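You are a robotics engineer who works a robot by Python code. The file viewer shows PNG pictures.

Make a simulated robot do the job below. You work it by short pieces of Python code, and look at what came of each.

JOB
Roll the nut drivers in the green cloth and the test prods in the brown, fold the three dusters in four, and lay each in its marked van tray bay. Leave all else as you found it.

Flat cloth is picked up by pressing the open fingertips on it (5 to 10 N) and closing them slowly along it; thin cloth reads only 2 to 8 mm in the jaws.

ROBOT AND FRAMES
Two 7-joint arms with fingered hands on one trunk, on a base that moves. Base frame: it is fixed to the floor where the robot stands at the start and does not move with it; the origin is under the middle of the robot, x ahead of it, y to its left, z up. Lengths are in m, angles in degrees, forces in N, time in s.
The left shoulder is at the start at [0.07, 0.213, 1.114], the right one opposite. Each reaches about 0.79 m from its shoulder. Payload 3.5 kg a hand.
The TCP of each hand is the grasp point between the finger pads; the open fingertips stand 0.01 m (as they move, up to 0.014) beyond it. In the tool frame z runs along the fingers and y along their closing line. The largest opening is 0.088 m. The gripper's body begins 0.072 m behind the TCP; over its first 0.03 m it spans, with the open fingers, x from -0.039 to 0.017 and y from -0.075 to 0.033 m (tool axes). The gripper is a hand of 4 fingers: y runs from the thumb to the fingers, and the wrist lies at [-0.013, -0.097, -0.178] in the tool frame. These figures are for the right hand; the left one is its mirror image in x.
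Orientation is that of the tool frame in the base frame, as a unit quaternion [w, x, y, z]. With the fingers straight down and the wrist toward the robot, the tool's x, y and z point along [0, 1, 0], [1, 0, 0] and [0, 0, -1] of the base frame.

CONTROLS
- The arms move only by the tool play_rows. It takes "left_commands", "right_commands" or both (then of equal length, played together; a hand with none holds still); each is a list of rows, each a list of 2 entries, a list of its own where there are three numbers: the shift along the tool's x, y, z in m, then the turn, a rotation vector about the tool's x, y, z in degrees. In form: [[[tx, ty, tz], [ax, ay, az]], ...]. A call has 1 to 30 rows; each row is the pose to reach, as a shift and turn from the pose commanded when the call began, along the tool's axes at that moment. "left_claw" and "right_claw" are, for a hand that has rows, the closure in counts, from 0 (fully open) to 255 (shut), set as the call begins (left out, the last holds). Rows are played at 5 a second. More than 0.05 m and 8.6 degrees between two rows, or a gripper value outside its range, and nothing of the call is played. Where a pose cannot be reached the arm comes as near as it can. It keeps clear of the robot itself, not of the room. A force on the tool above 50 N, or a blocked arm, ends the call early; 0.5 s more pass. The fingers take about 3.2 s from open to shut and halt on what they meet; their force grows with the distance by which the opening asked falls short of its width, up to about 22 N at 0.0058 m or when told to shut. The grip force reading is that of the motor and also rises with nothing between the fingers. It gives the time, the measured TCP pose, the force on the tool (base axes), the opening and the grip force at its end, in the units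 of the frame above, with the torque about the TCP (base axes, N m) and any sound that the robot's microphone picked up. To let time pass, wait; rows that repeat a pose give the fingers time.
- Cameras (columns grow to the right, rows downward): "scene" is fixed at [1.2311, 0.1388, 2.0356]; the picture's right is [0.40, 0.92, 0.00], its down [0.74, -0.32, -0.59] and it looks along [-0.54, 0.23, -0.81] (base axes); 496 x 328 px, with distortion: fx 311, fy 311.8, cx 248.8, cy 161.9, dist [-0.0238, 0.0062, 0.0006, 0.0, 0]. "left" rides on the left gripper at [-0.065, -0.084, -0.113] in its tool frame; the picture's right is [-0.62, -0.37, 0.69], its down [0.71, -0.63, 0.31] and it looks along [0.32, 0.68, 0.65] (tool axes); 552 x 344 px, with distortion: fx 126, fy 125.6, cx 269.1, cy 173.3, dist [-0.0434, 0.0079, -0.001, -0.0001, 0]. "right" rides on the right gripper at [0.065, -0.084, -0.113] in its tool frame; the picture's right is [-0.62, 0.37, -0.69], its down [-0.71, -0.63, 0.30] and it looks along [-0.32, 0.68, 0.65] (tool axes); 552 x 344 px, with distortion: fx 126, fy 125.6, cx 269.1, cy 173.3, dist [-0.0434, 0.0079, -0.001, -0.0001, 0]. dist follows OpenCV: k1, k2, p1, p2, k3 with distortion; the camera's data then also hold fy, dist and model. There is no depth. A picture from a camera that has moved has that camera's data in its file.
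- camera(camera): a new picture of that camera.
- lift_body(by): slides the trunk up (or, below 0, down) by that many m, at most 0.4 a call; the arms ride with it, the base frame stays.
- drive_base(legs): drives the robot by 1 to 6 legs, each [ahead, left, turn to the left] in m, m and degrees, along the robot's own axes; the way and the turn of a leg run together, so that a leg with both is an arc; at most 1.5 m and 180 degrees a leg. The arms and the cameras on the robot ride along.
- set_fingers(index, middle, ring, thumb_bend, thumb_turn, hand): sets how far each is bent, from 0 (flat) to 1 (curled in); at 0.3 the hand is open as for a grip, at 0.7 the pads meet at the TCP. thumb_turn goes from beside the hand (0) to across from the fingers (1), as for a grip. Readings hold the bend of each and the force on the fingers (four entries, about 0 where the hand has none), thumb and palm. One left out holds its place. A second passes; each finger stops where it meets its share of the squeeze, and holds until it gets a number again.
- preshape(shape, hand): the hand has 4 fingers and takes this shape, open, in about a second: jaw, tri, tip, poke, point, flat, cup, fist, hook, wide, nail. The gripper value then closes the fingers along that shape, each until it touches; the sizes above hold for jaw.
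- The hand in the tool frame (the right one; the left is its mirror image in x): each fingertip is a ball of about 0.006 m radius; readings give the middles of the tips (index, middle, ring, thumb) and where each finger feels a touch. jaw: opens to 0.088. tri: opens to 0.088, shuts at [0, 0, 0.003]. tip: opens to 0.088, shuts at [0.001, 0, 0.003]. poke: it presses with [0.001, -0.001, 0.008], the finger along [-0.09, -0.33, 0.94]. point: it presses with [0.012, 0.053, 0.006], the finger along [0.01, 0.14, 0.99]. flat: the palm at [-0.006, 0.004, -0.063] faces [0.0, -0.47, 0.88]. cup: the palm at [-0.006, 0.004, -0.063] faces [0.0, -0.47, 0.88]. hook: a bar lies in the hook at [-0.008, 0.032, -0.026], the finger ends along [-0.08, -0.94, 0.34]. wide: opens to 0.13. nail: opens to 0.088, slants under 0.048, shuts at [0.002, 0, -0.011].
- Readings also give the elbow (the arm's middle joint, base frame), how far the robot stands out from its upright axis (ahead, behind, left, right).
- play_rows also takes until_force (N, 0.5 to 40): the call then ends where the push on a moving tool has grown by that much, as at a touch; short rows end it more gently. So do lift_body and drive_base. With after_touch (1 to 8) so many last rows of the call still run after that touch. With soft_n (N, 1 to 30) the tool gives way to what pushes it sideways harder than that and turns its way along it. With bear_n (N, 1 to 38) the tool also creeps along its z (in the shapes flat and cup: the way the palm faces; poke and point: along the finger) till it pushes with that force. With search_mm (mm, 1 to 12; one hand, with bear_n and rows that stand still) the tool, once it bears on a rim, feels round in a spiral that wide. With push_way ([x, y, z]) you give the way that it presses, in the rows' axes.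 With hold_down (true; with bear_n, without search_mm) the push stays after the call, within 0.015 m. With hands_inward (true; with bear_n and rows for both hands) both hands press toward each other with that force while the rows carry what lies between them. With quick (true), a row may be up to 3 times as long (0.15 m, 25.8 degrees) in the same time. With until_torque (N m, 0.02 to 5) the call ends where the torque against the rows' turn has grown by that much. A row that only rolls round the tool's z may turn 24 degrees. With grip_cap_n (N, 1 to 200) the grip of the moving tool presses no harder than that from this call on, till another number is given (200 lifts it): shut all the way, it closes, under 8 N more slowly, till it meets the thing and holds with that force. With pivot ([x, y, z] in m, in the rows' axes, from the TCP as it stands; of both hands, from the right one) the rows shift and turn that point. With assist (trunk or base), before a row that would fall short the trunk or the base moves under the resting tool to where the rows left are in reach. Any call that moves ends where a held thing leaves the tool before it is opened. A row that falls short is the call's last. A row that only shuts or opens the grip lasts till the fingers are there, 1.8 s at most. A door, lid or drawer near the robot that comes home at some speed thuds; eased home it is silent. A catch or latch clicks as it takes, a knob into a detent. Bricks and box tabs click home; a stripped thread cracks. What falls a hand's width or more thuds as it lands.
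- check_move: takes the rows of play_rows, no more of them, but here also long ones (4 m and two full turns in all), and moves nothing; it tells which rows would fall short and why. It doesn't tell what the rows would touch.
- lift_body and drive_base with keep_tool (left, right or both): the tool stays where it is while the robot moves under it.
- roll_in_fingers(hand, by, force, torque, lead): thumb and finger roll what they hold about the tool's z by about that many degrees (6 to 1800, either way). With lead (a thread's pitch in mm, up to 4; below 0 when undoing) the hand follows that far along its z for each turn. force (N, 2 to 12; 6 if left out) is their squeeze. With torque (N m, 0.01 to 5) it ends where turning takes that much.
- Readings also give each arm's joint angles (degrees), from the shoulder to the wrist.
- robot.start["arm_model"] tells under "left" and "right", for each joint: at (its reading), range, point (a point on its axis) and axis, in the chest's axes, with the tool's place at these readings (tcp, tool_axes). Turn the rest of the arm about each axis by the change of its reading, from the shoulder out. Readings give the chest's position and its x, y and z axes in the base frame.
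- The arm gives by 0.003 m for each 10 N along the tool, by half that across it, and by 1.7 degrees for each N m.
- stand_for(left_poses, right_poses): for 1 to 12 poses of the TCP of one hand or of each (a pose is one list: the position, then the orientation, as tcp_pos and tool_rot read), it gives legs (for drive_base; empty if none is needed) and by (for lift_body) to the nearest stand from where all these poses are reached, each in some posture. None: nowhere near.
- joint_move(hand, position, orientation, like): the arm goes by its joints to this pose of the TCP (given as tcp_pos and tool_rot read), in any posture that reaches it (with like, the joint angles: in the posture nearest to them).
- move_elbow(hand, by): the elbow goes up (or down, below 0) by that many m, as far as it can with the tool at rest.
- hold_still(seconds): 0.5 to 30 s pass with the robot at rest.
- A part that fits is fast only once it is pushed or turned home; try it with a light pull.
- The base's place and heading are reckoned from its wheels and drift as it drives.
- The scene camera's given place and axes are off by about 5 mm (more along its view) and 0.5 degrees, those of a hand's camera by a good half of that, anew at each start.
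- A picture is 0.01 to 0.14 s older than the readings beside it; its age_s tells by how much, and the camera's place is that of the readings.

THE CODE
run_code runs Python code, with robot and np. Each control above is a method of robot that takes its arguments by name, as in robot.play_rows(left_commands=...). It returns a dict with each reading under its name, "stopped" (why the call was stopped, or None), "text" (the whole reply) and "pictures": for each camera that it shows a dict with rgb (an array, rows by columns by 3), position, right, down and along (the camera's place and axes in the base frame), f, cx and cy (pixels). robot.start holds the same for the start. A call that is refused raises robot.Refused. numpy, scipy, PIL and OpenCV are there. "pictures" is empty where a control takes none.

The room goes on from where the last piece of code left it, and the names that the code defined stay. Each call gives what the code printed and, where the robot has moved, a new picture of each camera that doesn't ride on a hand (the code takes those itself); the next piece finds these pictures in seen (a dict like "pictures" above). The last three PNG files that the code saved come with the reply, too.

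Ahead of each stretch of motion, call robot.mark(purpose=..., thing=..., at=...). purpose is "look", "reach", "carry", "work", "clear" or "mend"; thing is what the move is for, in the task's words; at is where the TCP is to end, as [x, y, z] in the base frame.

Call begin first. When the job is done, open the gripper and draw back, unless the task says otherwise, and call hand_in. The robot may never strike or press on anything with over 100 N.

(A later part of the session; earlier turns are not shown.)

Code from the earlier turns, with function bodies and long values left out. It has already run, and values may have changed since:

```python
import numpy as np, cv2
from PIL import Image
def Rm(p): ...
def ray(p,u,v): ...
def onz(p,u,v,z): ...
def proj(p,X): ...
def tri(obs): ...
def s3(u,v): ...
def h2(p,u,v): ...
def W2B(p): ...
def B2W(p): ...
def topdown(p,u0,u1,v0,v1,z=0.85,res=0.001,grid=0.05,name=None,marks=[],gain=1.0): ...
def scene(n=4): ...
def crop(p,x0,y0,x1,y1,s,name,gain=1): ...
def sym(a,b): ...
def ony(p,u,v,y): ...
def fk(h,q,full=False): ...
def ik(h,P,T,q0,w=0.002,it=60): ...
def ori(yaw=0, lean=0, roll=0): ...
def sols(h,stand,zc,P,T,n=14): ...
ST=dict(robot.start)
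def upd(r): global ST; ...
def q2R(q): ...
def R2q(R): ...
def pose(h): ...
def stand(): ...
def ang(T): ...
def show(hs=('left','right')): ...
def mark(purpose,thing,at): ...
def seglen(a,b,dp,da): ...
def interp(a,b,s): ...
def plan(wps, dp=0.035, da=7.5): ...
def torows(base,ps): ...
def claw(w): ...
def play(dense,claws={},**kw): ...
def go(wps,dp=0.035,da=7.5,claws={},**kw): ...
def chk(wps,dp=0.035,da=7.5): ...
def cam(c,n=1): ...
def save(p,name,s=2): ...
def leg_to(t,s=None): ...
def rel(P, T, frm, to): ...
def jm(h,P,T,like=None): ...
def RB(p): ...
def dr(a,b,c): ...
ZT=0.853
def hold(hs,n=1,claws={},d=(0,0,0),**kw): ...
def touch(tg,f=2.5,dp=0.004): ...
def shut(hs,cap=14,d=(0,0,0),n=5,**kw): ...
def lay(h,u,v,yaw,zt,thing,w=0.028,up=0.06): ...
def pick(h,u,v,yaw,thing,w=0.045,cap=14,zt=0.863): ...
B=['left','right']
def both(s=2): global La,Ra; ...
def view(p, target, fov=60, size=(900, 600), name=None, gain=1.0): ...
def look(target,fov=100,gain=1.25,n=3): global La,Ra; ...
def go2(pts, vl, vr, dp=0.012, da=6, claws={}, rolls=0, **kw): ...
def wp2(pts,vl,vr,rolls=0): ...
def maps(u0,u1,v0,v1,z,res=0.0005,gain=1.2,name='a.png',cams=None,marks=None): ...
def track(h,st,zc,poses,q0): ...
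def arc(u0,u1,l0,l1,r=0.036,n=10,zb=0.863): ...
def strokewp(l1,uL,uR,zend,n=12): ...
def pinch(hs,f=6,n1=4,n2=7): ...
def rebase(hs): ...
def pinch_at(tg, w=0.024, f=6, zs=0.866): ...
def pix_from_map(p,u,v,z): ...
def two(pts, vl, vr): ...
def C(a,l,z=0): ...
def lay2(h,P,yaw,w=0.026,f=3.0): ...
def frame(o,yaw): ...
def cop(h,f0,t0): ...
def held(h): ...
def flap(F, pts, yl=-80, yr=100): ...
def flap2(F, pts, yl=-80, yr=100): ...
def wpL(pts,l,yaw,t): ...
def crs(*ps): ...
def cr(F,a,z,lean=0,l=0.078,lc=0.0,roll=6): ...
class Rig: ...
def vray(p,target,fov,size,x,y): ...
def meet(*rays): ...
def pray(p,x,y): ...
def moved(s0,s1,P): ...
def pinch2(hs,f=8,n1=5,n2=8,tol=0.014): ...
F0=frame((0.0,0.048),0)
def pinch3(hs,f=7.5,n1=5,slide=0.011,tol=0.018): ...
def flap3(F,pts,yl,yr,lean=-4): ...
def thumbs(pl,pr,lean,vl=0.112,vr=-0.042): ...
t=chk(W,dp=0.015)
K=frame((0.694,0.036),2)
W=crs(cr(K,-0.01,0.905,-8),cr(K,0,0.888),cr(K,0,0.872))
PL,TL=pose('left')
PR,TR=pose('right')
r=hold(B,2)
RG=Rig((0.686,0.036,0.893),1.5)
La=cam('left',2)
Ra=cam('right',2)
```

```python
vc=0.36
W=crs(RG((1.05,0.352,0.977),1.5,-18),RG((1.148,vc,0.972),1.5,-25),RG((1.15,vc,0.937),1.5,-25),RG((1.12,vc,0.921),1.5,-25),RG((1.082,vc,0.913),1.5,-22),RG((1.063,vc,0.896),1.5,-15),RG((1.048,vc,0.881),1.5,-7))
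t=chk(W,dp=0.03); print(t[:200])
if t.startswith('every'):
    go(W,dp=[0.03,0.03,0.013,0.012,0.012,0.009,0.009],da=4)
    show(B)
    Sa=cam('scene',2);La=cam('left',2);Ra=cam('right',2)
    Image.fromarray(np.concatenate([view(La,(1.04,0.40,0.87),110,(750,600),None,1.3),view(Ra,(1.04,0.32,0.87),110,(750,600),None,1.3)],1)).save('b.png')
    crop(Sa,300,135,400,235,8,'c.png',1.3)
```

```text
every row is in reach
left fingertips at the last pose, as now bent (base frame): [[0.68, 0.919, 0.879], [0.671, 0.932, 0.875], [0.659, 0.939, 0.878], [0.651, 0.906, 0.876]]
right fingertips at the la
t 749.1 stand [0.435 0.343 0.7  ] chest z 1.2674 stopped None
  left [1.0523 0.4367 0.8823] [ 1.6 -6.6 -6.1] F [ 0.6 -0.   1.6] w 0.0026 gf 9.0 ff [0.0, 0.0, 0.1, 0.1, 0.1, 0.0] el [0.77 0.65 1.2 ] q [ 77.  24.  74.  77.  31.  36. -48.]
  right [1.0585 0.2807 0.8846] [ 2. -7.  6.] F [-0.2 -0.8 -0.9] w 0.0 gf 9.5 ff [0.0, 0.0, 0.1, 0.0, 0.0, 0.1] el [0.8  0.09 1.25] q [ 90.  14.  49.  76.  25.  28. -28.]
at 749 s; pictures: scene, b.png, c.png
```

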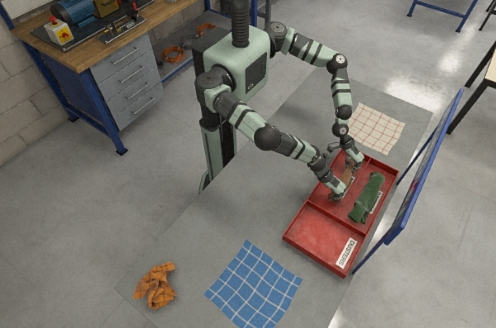

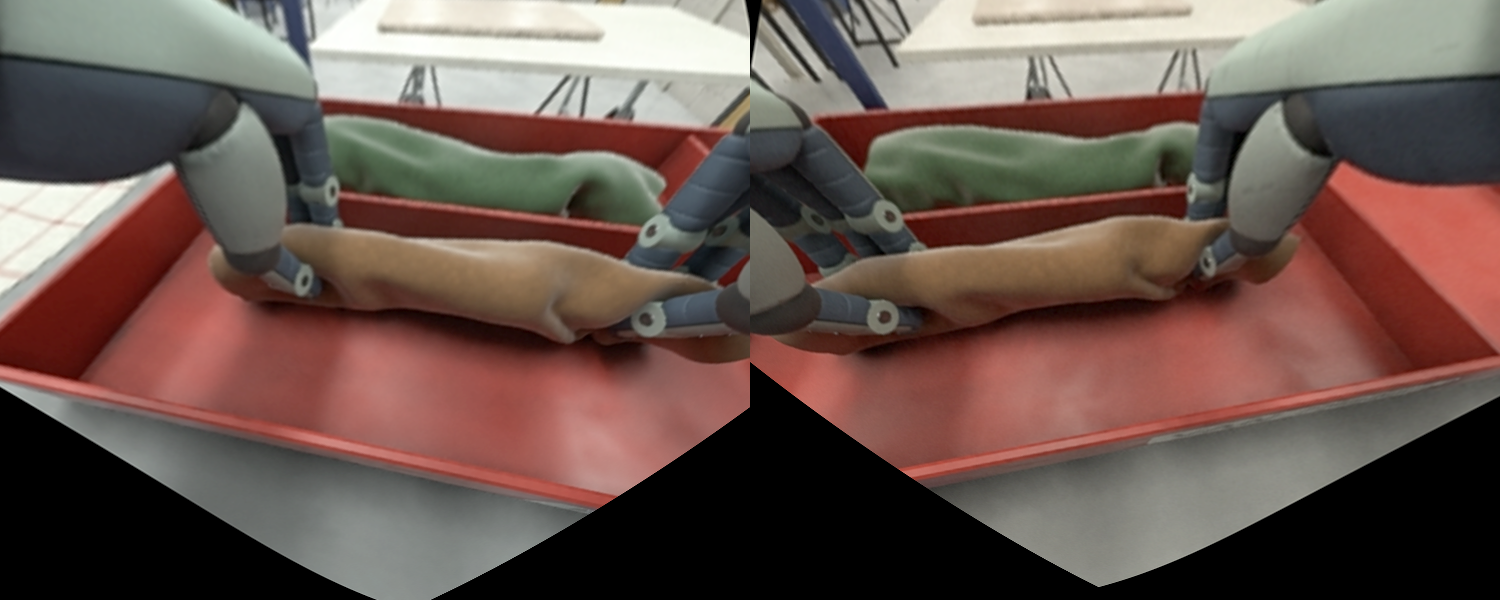

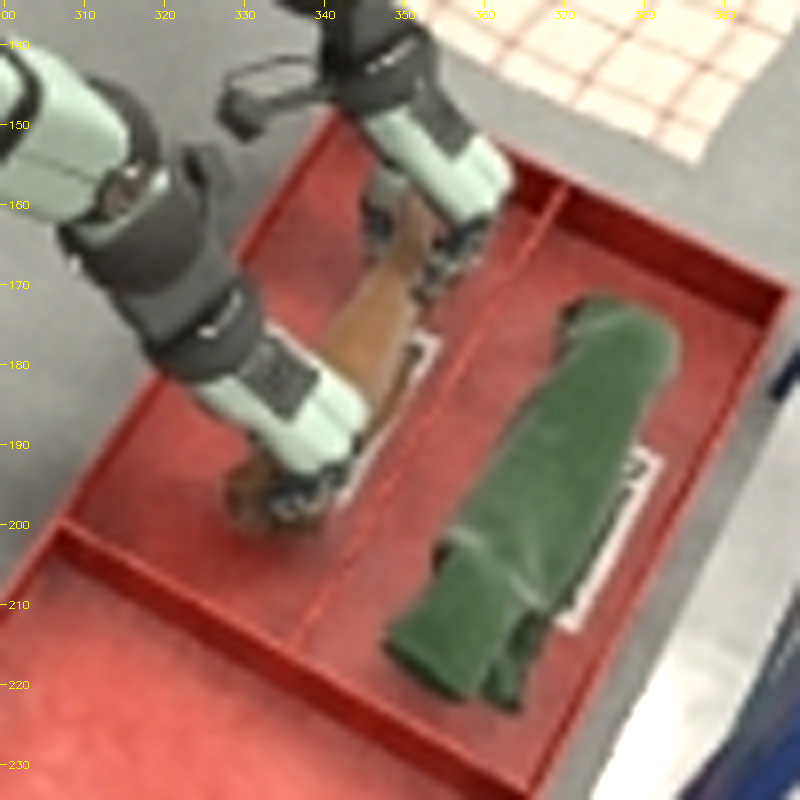

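```python
PL,TL=pose('left');PR,TR=pose('right')
go({'left':[(PL+[-0.01,0,-0.003],ori(1.6,-2,-6))],'right':[(PR+[-0.012,0,-0.012],ori(2,-2,6))]},dp=0.005,until_force=3)
show(B)
mark('clear','brown roll',(1.02,0.36,0.96))
PL,TL=pose('left');PR,TR=pose('right')
hold(B,4,{'left':claw(0.046),'right':claw(0.036)},d=(-0.004,0,-0.002))
PL,TL=pose('left');PR,TR=pose('right')
go({'left':[(PL+[0,0,0.02],TL),(PL+[0,0.005,0.05],TL),(PL+[-0.02,0.03,0.085],TL)],'right':[(PR+[0,0,0.02],TR),(PR+[0,-0.003,0.055],TR),(PR+[-0.02,-0.015,0.09],TR)]},dp=[0.01,0.015,0.025])
show(B)
Sa=cam('scene',3);La=cam('left',3);Ra=cam('right',3)
Image.fromarray(np.concatenate([view(La,(1.04,0.38,0.87),100,(750,600),None,1.3),view(Ra,(1.04,0.34,0.87),100,(750,600),None,1.3)],1)).save('b.png')
crop(Sa,300,135,400,235,8,'c.png',1.3)
maps(0.94,1.14,0.15,0.57,0.87,res=0.00055,name='a.png',gain=1.3)
```

```text
t 750.8 stand [0.435 0.343 0.7  ] chest z 1.2674 stopped stopped in row 4 (left hand): the force on the tool changed by as much as was asked; the commanded pose now lies on the row's line, as far along as the tool got
  left [1.0447 0.4366 0.8813] [ 2.  -3.2 -5.9] F [0.4 0.5 2.6] w 0.0026 gf 8.8 ff [0.0, 0.1, 0.0, 0.0, 0.0, 0.0] el [0.77 0.65 1.2 ] q [ 77.  23.  75.  76.  36.  34. -46.]
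  right [1.0479 0.2808 0.8734] [ 2.2 -2.7  6.1] F [ 0.3 -0.7  0.3] w 0.0 gf 9.5 ff [0.1, 0.0, 0.1, 0.0, 0.0, 0.0] el [0.8  0.09 1.25] q [ 90.  13.  50.  75.  27.  24. -28.]
t 754.7 stand [0.435 0.343 0.7  ] chest z 1.2672 stopped None
  left [1.0208 0.4675 0.9629] [ 2.  -3.2 -6. ] F [0.1 0.2 0.2] w 0.0455 gf 0.1 ff [0.1, 0.0, 0.1, 0.0, 0.0, 0.0] el [0.76 0.7  1.24] q [ 86.  33.  80.  93.  50.  35. -37.]
  right [1.0237 0.2661 0.9613] [ 2.2 -2.7  6.1] F [ 0.3 -0.7 -0.1] w 0.036 gf 0.0 ff [0.1, 0.0, 0.0, 0.0, 0.0, 0.1] el [0.79 0.05 1.32] q [103.  21.  52.  93.  37.  25. -21.]
at 755 s; pictures: scene, b.png, c.png, a.png
```

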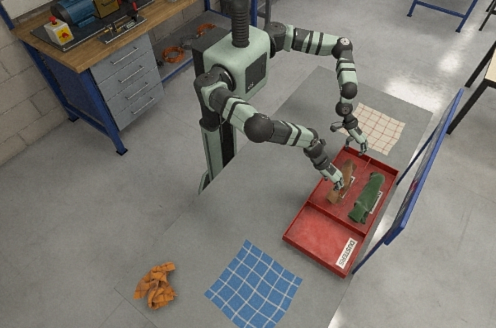

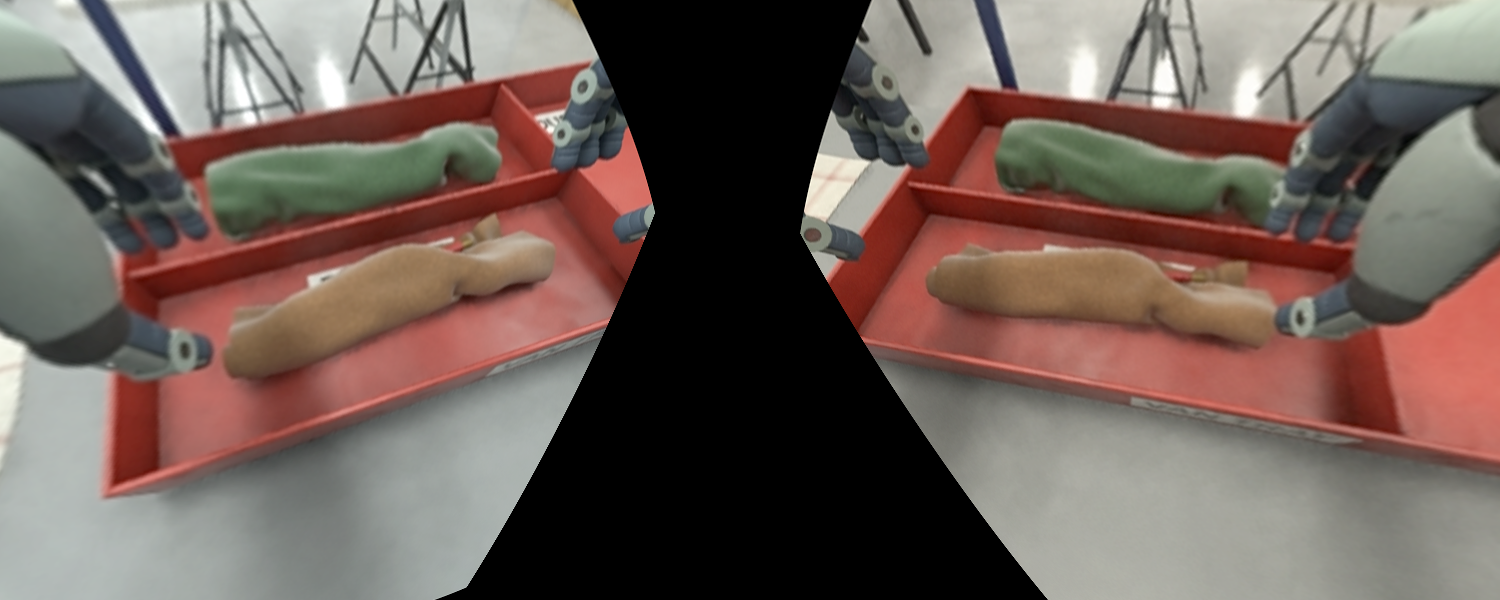

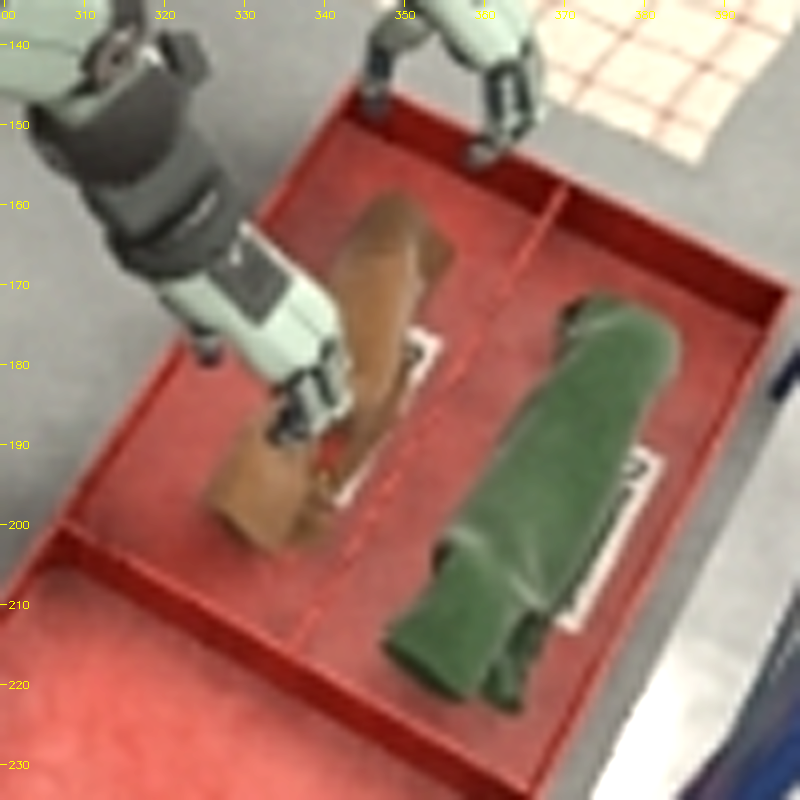

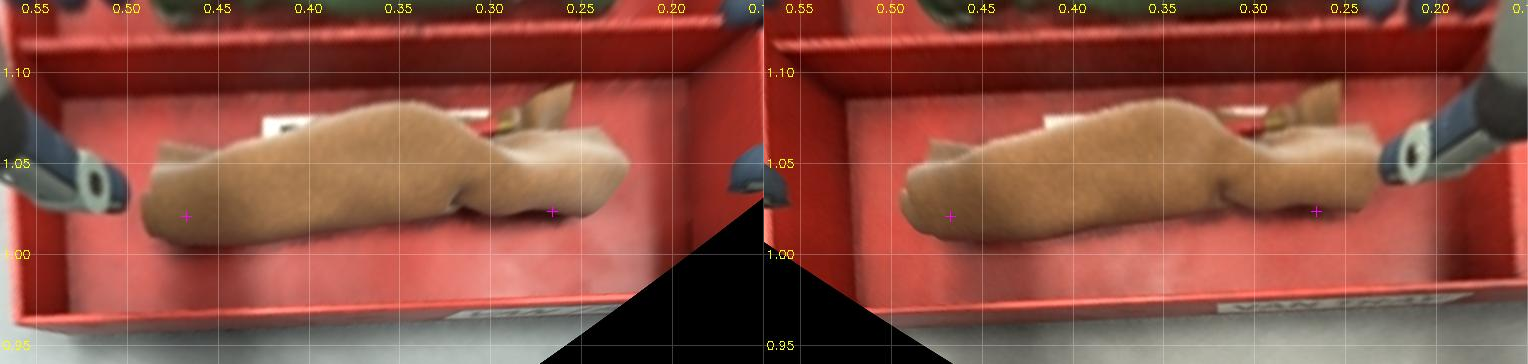

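```python
mark('look','red test prod',(1.19,0.25,0.97))
W={'left':[((1.17,0.455,0.965),ori(-5,0,-6))],'right':[((1.19,0.255,0.965),ori(5,0,6))]}
t=chk(W); print(t[:300])
```

```text
right hand would fall short: row 5 (row 5: the arm is stretched; short by 0.017 m and 0.0 degrees; the last pose is in reach with the trunk moved by -0.1 m; with assist the robot looks for a place from which the rows are in reach)
left fingertips at the last pose, as now bent (base frame): [[0.792,
at 755 s; pictures: scene
```

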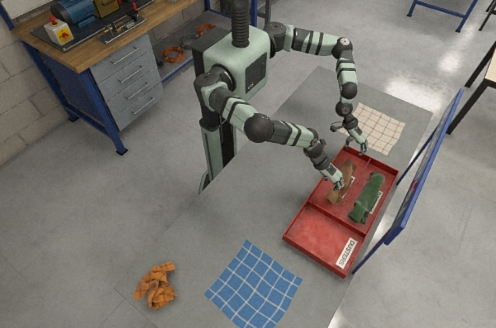

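```python
W={'left':[((1.155,0.455,0.958),ori(-3,0,-6))],'right':[((1.165,0.255,0.958),ori(3,0,6))]}
t=chk(W); print(t[:100])
go(W,dp=0.035)
show(B)
Sa=cam('scene',6);La=cam('left',4);Ra=cam('right',4)
maps(0.98,1.13,0.20,0.53,0.866,res=0.00042,name='a.png',gain=1.4)
crop(Sa,315,150,375,210,14,'c.png',1.4)
topdown(Ra,1.0,1.11,0.22,0.40,z=0.866,res=0.00018,name='b.png',gain=1.5,grid=0.02)
```

```text
every row is in reach
left fingertips at the last pose, as now bent (base frame): [[0.779, 0.997, 0.
t 756.4 stand [0.435 0.343 0.7  ] chest z 1.2678 stopped None
  left [1.1585 0.4527 0.9579] [-3.3 -0.1 -6. ] F [0.2 0.3 0.3] w 0.0455 gf 0.0 ff [0.0, 0.1, 0.0, 0.0, 0.0, 0.1] el [0.79 0.53 1.23] q [ 84.  -1.  71.  17.  41.  -7. -63.]
  right [1.1672 0.2551 0.9581] [2.9 0.2 6.1] F [ 0.2 -0.3 -0.1] w 0.036 gf 0.1 ff [0.0, 0.0, 0.0, 0.0, 0.0, 0.0] el [0.8  0.17 1.23] q [ 86.  -4.  45.  20.  31. -19. -38.]
at 756 s; pictures: scene, a.png, c.png, b.png
```

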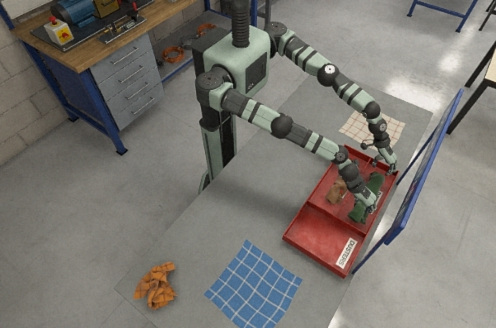

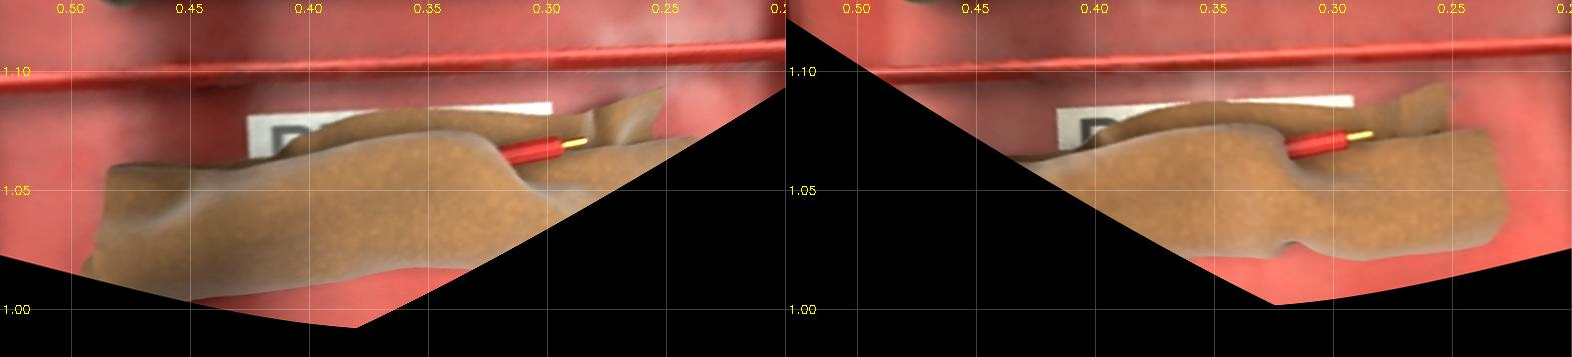

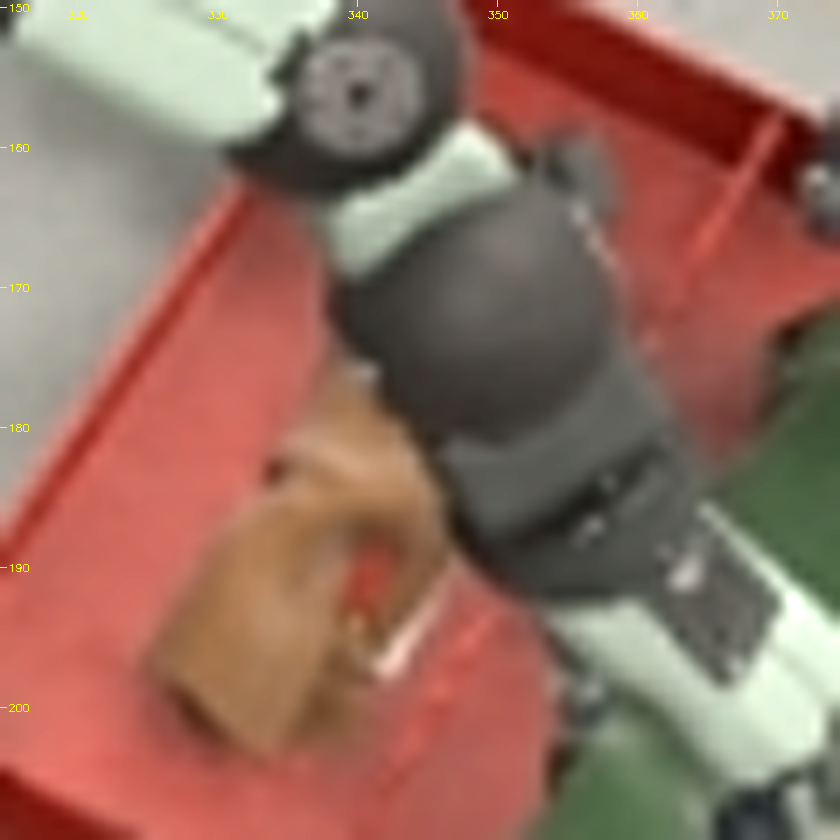

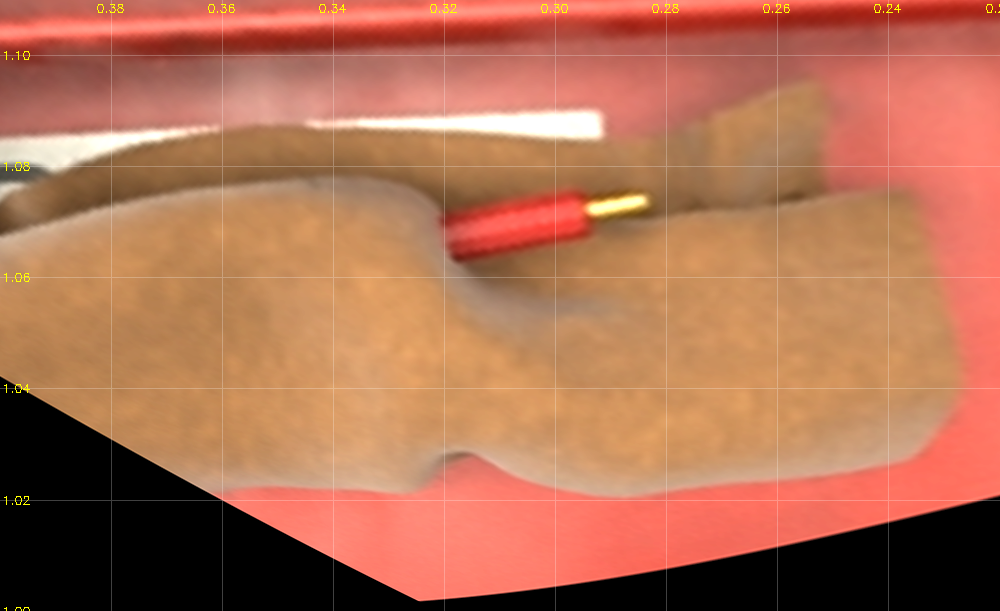

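```python
def wray(p,P):
    o=B2W(p['position']); d=np.array(P)-o; return o,d/np.linalg.norm(d)
print('tip',meet(wray(La,(1.0708,0.2835,0.866)),wray(Ra,(1.0738,0.2835,0.866))))
print('exit',meet(wray(La,(1.064,0.317,0.866)),wray(Ra,(1.067,0.3195,0.866))))
print(B2W(La['position']),B2W(Ra['position']))
TL=F0.tilt(ori(-88),-12)
for st in [(0.435,0.343,0.7),(0.50,0.343,0.7)]:
    track('left',st,1.268,[((1.12,0.42,0.95),ori(-30)),((1.09,0.37,0.93),ori(-65)),((1.089,0.351,0.91),TL),((1.089,0.351,0.872),TL),((1.06,0.351,0.872),TL)],ST['left_joint angles'])
```

```text
tip (array([1.0723, 0.2833, 0.8655]), [0.0015, 0.0015])
exit (array([1.0657, 0.3191, 0.8706]), [0.0016, 0.0016])
[1.07187263 0.40416422 1.0778    ] [1.08183155 0.30389742 1.0777    ]
[1.12 0.42 0.95] [-30.   0.   0.] err 0.000 0.0 [ 86.   7.  68.  39.  35. -10. -78.] el [0.8  0.57 1.24] j5 [ 0.56  0.14 -0.08]
[1.09 0.37 0.93] [-65.   0.   0.] err 0.000 0.1 [ 82.  -4.  45.  18.  13. -47. -85.] el [0.79 0.52 1.21] j5 [ 0.57  0.12 -0.12]
[1.089 0.351 0.91 ] [-88.   -0.4  12. ] err 0.002 1.6 [ 76.  -8.  38.  11.   0. -51. -99.] el [0.78 0.5  1.18] j5 [ 0.56  0.12 -0.15]
[1.089 0.351 0.872] [-88.   -0.4  12. ] err 0.005 4.8 [  72.   -8.   39.   11.    0.  -45. -103.] el [0.77 0.5  1.16] j5 [ 0.54  0.12 -0.19]
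[1.06  0.351 0.872] [-88.   -0.4  12. ] err 0.000 0.0 [  79.   -2.   40.   29.    1.  -41. -102.] el [0.79 0.53 1.19] j5 [ 0.54  0.12 -0.18]
[1.12 0.42 0.95] [-30.   0.   0.] err 0.000 0.0 [ 90.  22.  69.  72.  35.   7. -70.] el [0.85 0.64 1.26] j5 [ 0.51  0.16 -0.08]
[1.09 0.37 0.93] [-65.   0.   0.] err 0.000 0.0 [ 89.  15.  62.  63.  27. -19. -95.] el [0.86 0.61 1.25] j5 [ 0.52  0.14 -0.1 ]
[1.089 0.351 0.91 ] [-88.   -0.4  12. ] err 0.000 0.0 [  88.   11.   55.   59.   17.  -25. -115.] el [0.86 0.59 1.24] j5 [ 0.52  0.13 -0.13]
[1.089 0.351 0.872] [-88.   -0.4  12. ] err 0.000 0.0 [  83.    8.   54.   52.   15.  -26. -117.] el [0.86 0.58 1.21] j5 [ 0.52  0.13 -0.17]
[1.06  0.351 0.872] [-88.   -0.4  12. ] err 0.000 0.0 [  85.   13.   54.   65.   15.  -18. -116.] el [0.86 0.6  1.23] j5 [ 0.5   0.13 -0.17]
at 756 s; pictures: none, as the robot has not moved
```

```python
mark('mend','red test prod',(1.065,0.351,0.874))
upd(robot.drive_base(legs=[[0.065,0,0]],keep_tool='both'))
W={'left':[((1.12,0.42,0.95),ori(-40)),((1.089,0.354,0.925),TL)],'right':[((1.12,0.21,0.96),ori(30)),((1.10,0.19,0.955),ori(60,-8))]}
t=chk(W,da=8); print(t[:100])
go(W,dp=0.03,da=8,claws={'left':claw(0.018)})
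upd(robot.set_fingers(hand='left',middle=0.95,ring=0.95))
hold(['left'],3)
show(B); print(ST['left_fingertips'])
La=cam('left',3);Ra=cam('right',3)
maps(0.98,1.14,0.20,0.53,0.875,res=0.00044,name='a.png',gain=1.4)
Image.fromarray(np.concatenate([view(La,(1.07,0.34,0.875),70,(750,600),None,1.3),view(Ra,(1.06,0.32,0.875),60,(750,600),None,1.3)],1)).save('b.png')
```

```text
every row is in reach
left fingertips at the last pose, as now bent (base frame): [[0.759, 0.842, 0.
t 765.3 stand [0.505 0.349 0.8  ] chest z 1.2676 stopped None
  left [1.0889 0.354  0.9252] [-88.   -0.3  12.1] F [ 0.1 -0.1  0.3] w 0.0165 gf 0.1 ff [0.0, 0.0, 0.0, 0.1, 0.0, 0.0] el [0.86 0.61 1.25] q [  90.   13.   58.   64.   21.  -22. -116.]
  right [1.1002 0.1894 0.9555] [60.  -7.9  0. ] F [ 0.4 -0.8 -0.1] w 0.036 gf 0.0 ff [0.0, 0.1, 0.0, 0.0, 0.0, 0.1] el [ 0.83 -0.01  1.3 ] q [102.  34.  37.  77.  -2. -23. -85.]
[[-0.0048, 0.0132, 0.0035], [0.0076, -0.016, -0.0202], [0.0195, -0.0184, -0.0274], [-0.0011, -0.0176, 0.0027]]
at 765 s; pictures: scene, a.png, b.png
```

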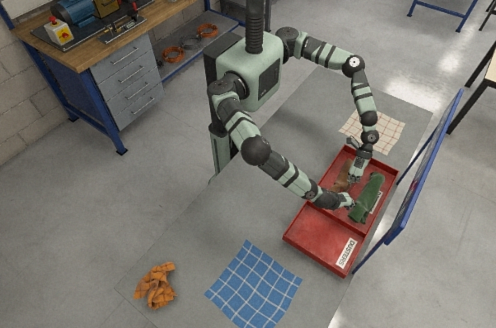

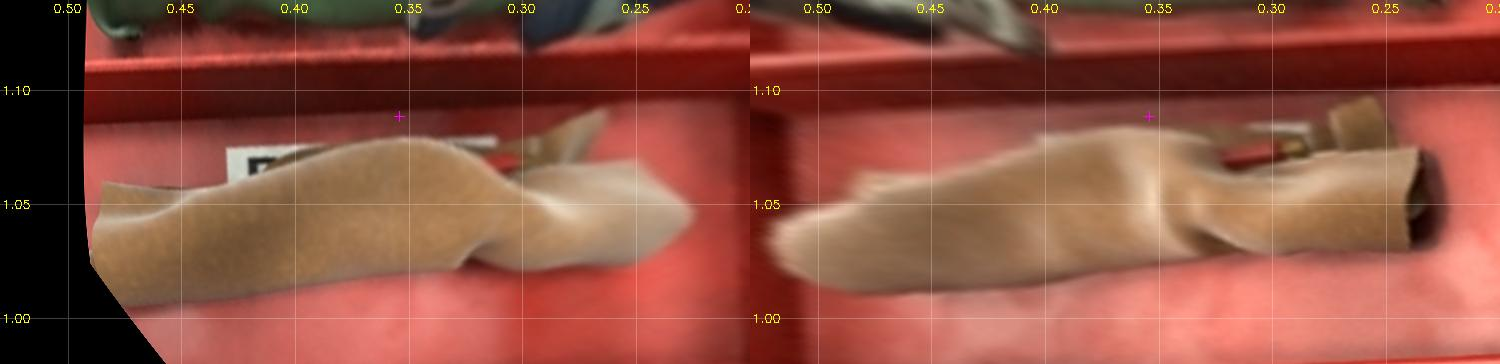

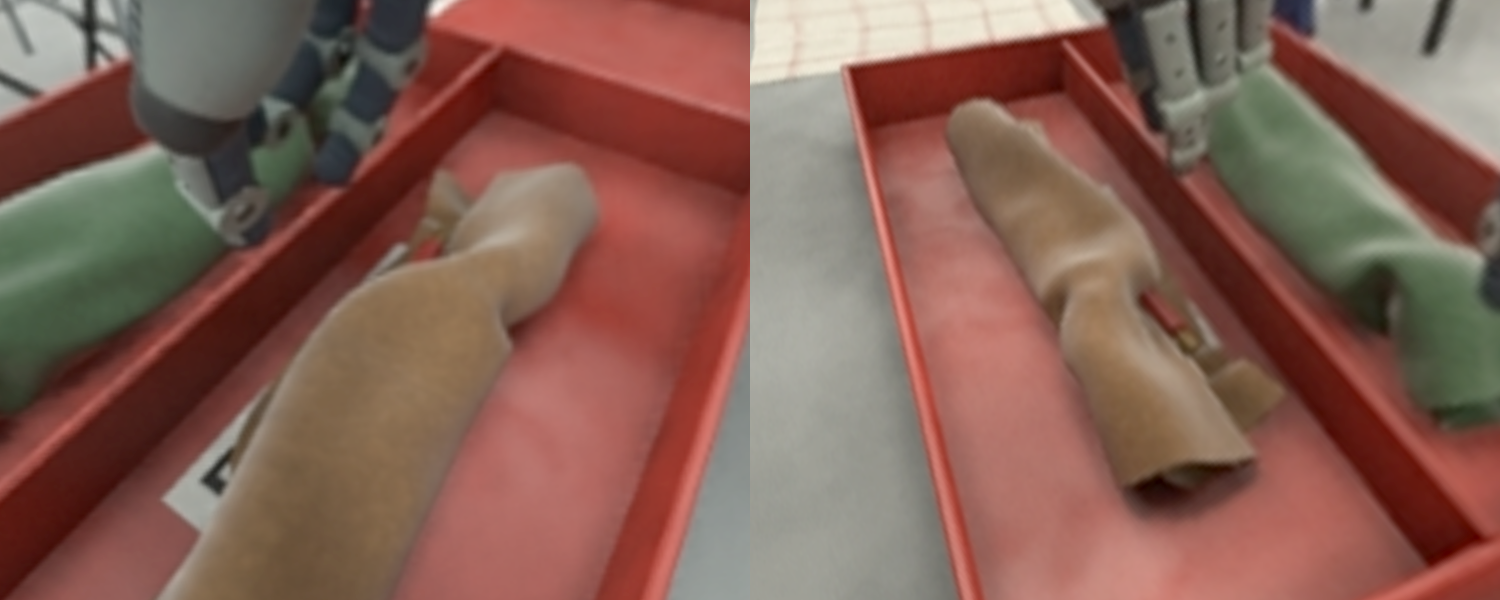

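```python
go({'left':[((1.085,0.352,0.90),TL),((1.086,0.352,0.874),TL)]},dp=0.009,until_force=3)
show(['left'])
go({'left':[((1.063,0.352,pose('left')[0][2]),TL)]},dp=0.004,until_force=5)
show(['left'])
La=cam('left',3);Ra=cam('right',3)
maps(0.98,1.14,0.20,0.53,0.872,res=0.00044,name='a.png',gain=1.4)
Image.fromarray(np.concatenate([view(La,(1.05,0.33,0.875),70,(750,600),None,1.3),view(Ra,(1.06,0.32,0.875),60,(750,600),None,1.3)],1)).save('b.png')
```

```text
t 767.9 stand [0.505 0.349 0.8  ] chest z 1.2676 stopped None
  left [1.0859 0.3515 0.8732] [-88.   -0.3  12.1] F [0.2 0.1 0.5] w 0.0155 gf 0.1 ff [0.0, 0.0, 0.0, 0.1, 0.0, 0.0] el [0.86 0.59 1.22] q [  84.   10.   56.   57.   17.  -23. -118.]
t 769.4 stand [0.505 0.349 0.8  ] chest z 1.2667 stopped None
  left [1.0632 0.353  0.8732] [-88.   -0.7  11.8] F [ 0.4 -0.1  0.2] w 0.0155 gf 0.0 ff [0.0, 0.0, 0.1, 0.1, 0.0, 0.1] el [0.85 0.61 1.22] q [  84.   14.   59.   66.   19.  -17. -119.]
at 770 s; pictures: scene, a.png, b.png
```

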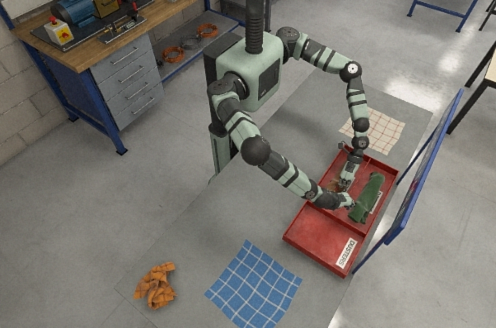

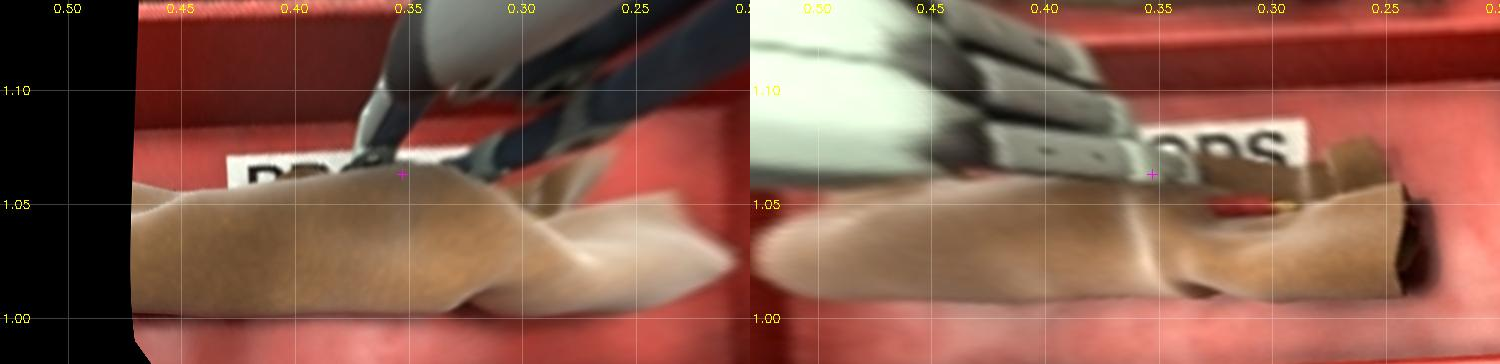

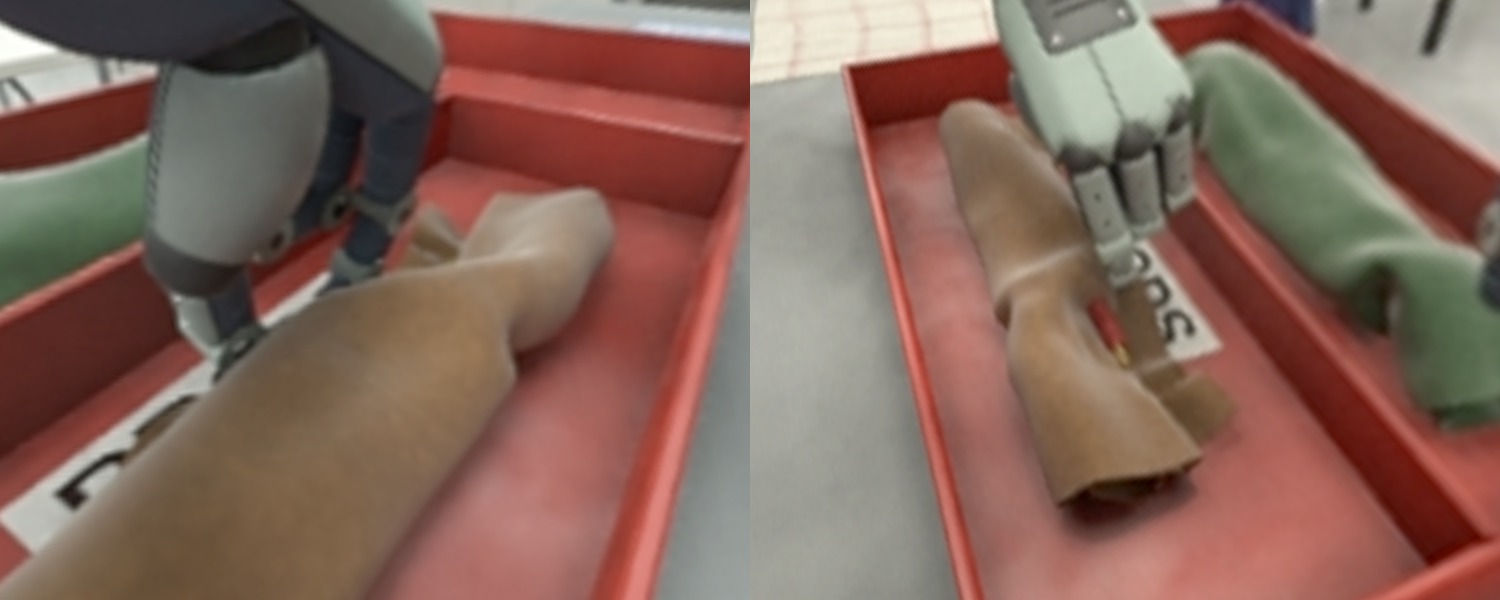

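```python
Ra=cam('right',8);Sa=cam('scene',8)
view(Ra,(1.15,0.28,0.87),28,(900,700),'a.png',1.6)
crop(Sa,335,185,385,230,18,'c.png',1.5)
```

```text
at 770 s; pictures: a.png, c.png
```

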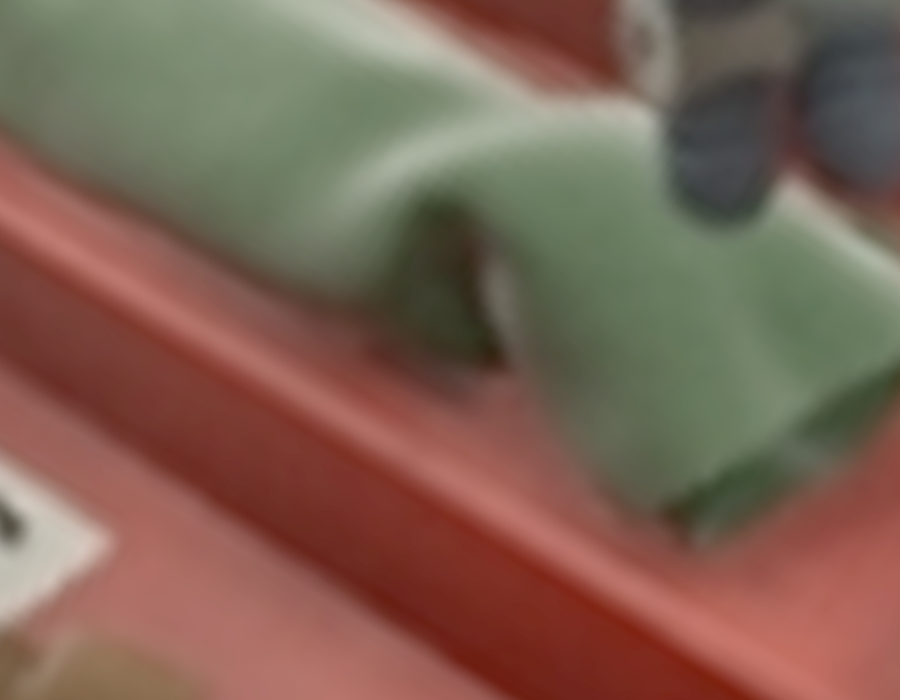

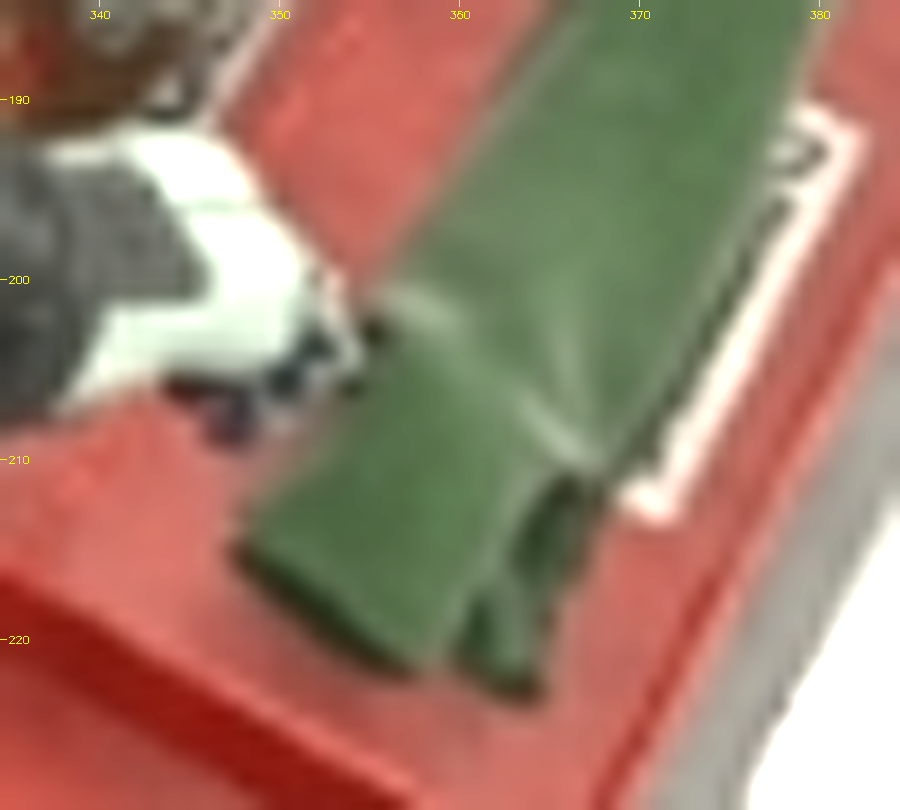

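```python
mark('mend','red test prod',(1.048,0.32,0.869))
TR=ori(92,-25)
W={'left':[((1.073,0.353,0.915),TL),((1.10,0.42,0.945),ori(-75)),((1.12,0.455,0.945),ori(-65))],'right':[((1.10,0.19,0.955),ori(65,-10)),((1.07,0.22,0.935),ori(80,-18)),((1.05,0.255,0.908),TR)]}
t=chk(W,da=8); print(t[:200])
go(W,dp=0.02,da=8,claws={'right':claw(0.008)})
show(B); print(ST['right_fingertips'])
La=cam('left',4);Ra=cam('right',4)
maps(0.98,1.12,0.20,0.40,0.866,res=0.00027,name='a.png',gain=1.4)
Image.fromarray(np.concatenate([view(La,(1.05,0.31,0.87),50,(750,600),None,1.4),view(Ra,(1.05,0.30,0.87),60,(750,600),None,1.4)],1)).save('b.png')
view(Ra,(1.15,0.28,0.87),36,(900,700),'c.png',1.6)
```

```text
every row is in reach
left fingertips at the last pose, as now bent (base frame): [[0.73, 0.958, 0.943], [0.717, 0.983, 0.987], [0.722, 0.994, 0.991], [0.707, 0.979, 0.943]]
right fingertips at the la
t 770.5 stand [0.505 0.349 0.8  ] chest z 1.2667 stopped stopped in row 3 (left hand): the held thing left the tool; the commanded pose is now the measured one
  left [1.0715 0.3529 0.9087] [-88.   -0.1  12.1] F [ 0.  -0.1  0.2] w 0.0155 gf 0.1 ff [0.1, 0.0, 0.0, 0.0, 0.1, 0.0] el [0.86 0.61 1.24] q [  89.   15.   59.   68.   21.  -18. -117.]
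  right [1.0995 0.1903 0.955 ] [64.3 -9.6 -0.1] F [-0.1 -0.8 -0.1] w 0.0152 gf 0.5 ff [0.0, 0.1, 0.0, 0.0, 0.0, 0.0] el [ 0.83 -0.01  1.29] q [101.  33.  37.  74.  -5. -28. -87.]
[[0.005, 0.013, 0.0036], [-0.0086, 0.0141, 0.0031], [-0.023, 0.0114, 0.0001], [0.0001, -0.0148, 0.0028]]
at 771 s; pictures: scene, a.png, b.png, c.png
```

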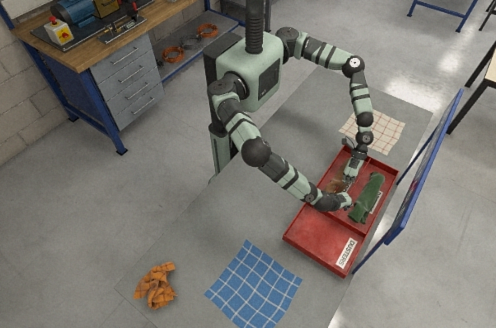

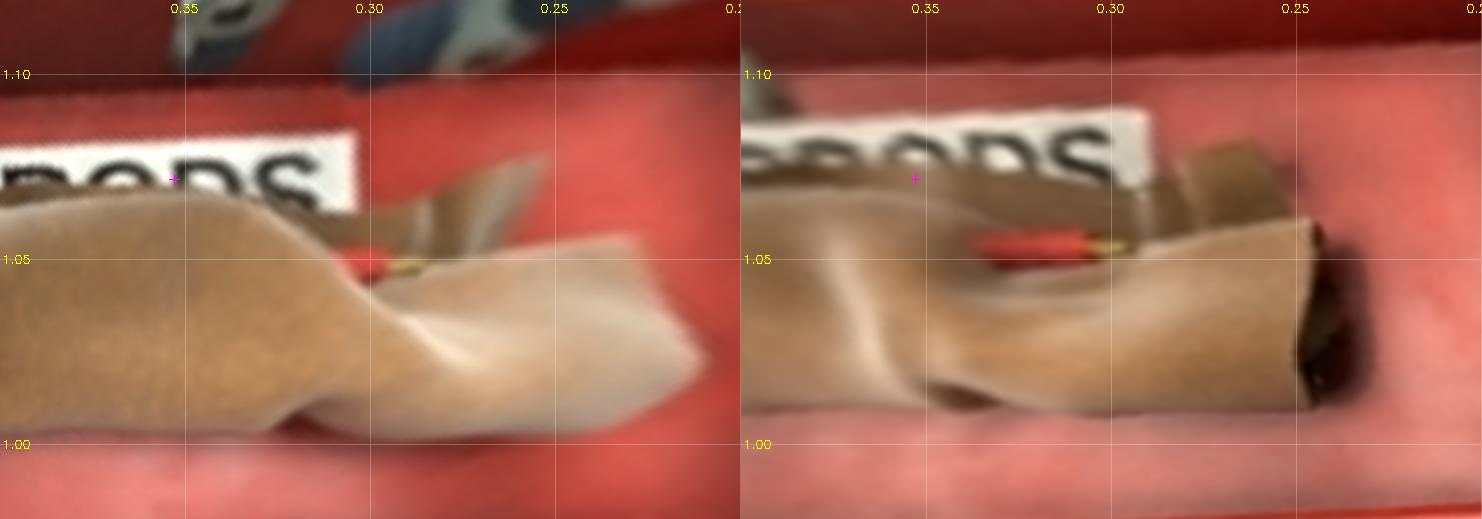

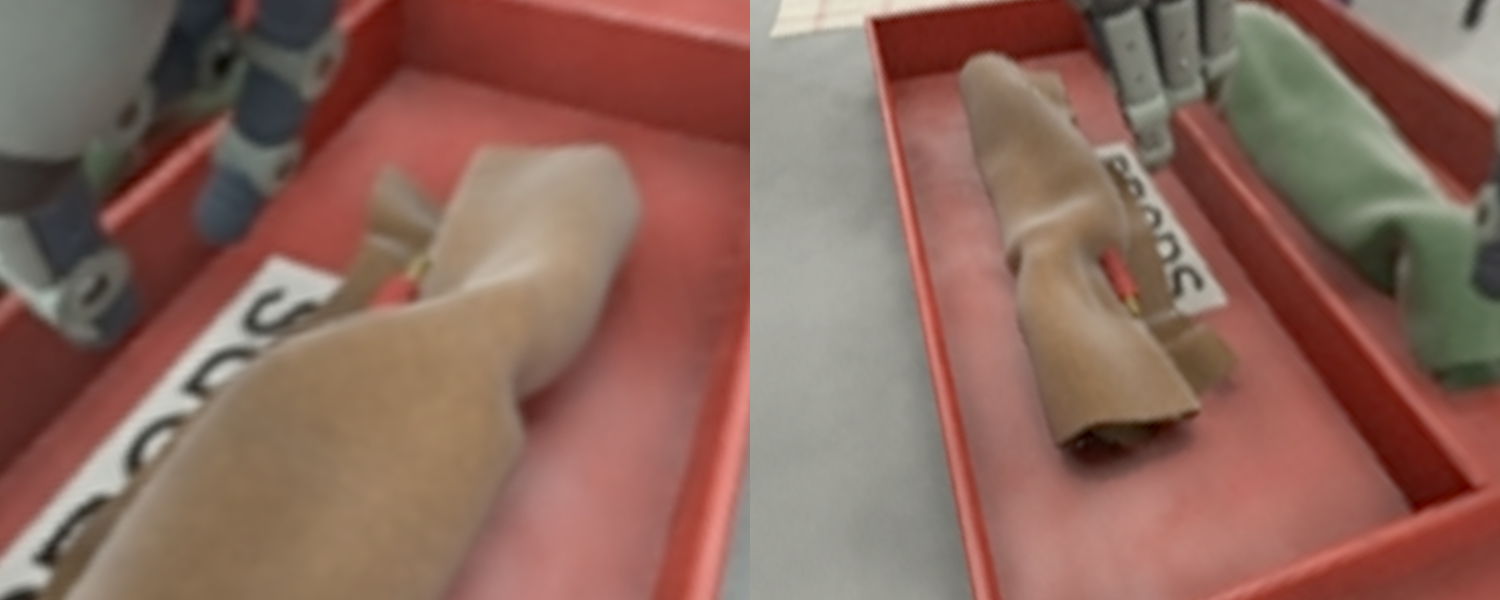

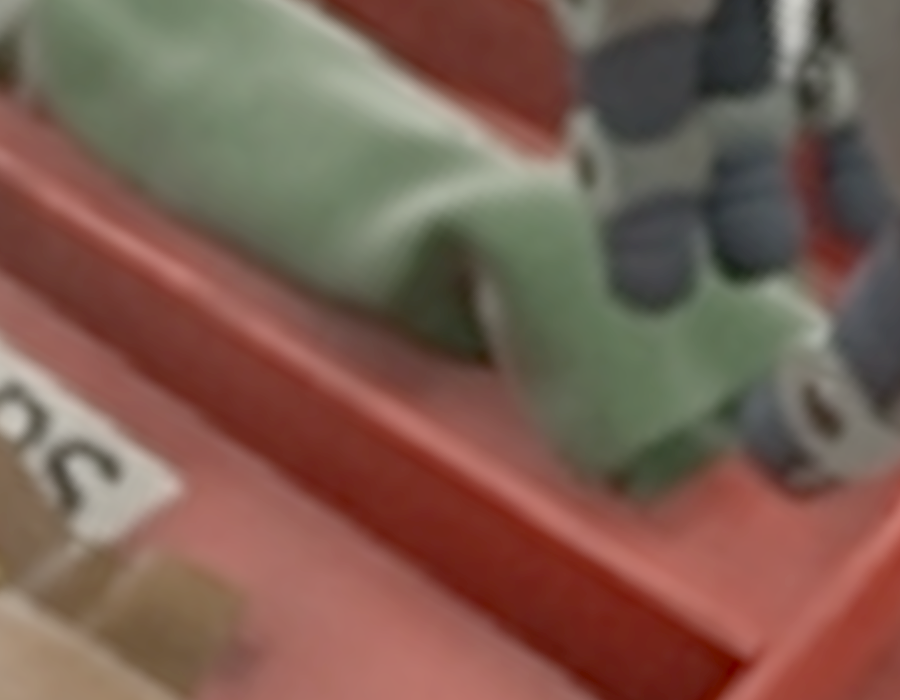

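```python
print('tip',meet(wray(La,(1.048,0.286,0.866)),wray(Ra,(1.0535,0.2945,0.866))))
go({h:W[h][1:] for h in B},dp=0.02,da=8,claws={'right':claw(0.008),'left':claw(0.04)})
show(B); print(ST['right_fingertips'])
La=cam('left',4);Ra=cam('right',4)
maps(0.98,1.12,0.20,0.40,0.867,res=0.00027,name='a.png',gain=1.4)
Image.fromarray(np.concatenate([view(La,(1.05,0.31,0.87),50,(750,600),None,1.4),view(Ra,(1.05,0.30,0.87),60,(750,600),None,1.4)],1)).save('b.png')
view(La,(1.15,0.28,0.87),36,(900,700),'c.png',1.6)
```

```text
tip (array([1.0492, 0.2896, 0.8702]), [0.0029, 0.0029])
t 772.8 stand [0.505 0.349 0.8  ] chest z 1.2667 stopped None
  left [1.1202 0.4555 0.9449] [-64.8  -0.2  -0.1] F [-0.1 -0.1  0.5] w 0.0396 gf 0.0 ff [0.1, 0.0, 0.0, 0.1, 0.0, 0.0] el [0.85 0.65 1.26] q [  91.   22.   61.   57.   28.  -29. -102.]
  right [1.0501 0.2553 0.9077] [ 92.3 -25.   -0.1] F [ 0.9 -1.1 -0.9] w 0.0079 gf 0.1 ff [0.0, 0.1, 0.0, 0.0, 0.0, 0.0] el [0.84 0.02 1.2 ] q [ 80.  27.  46.  53. -24. -55. -98.]
[[0.0049, 0.009, 0.0022], [-0.0092, 0.0093, 0.0038], [-0.0232, 0.0101, -0.0006], [0.0008, -0.0114, 0.0018]]
at 773 s; pictures: scene, a.png, b.png, c.png
```

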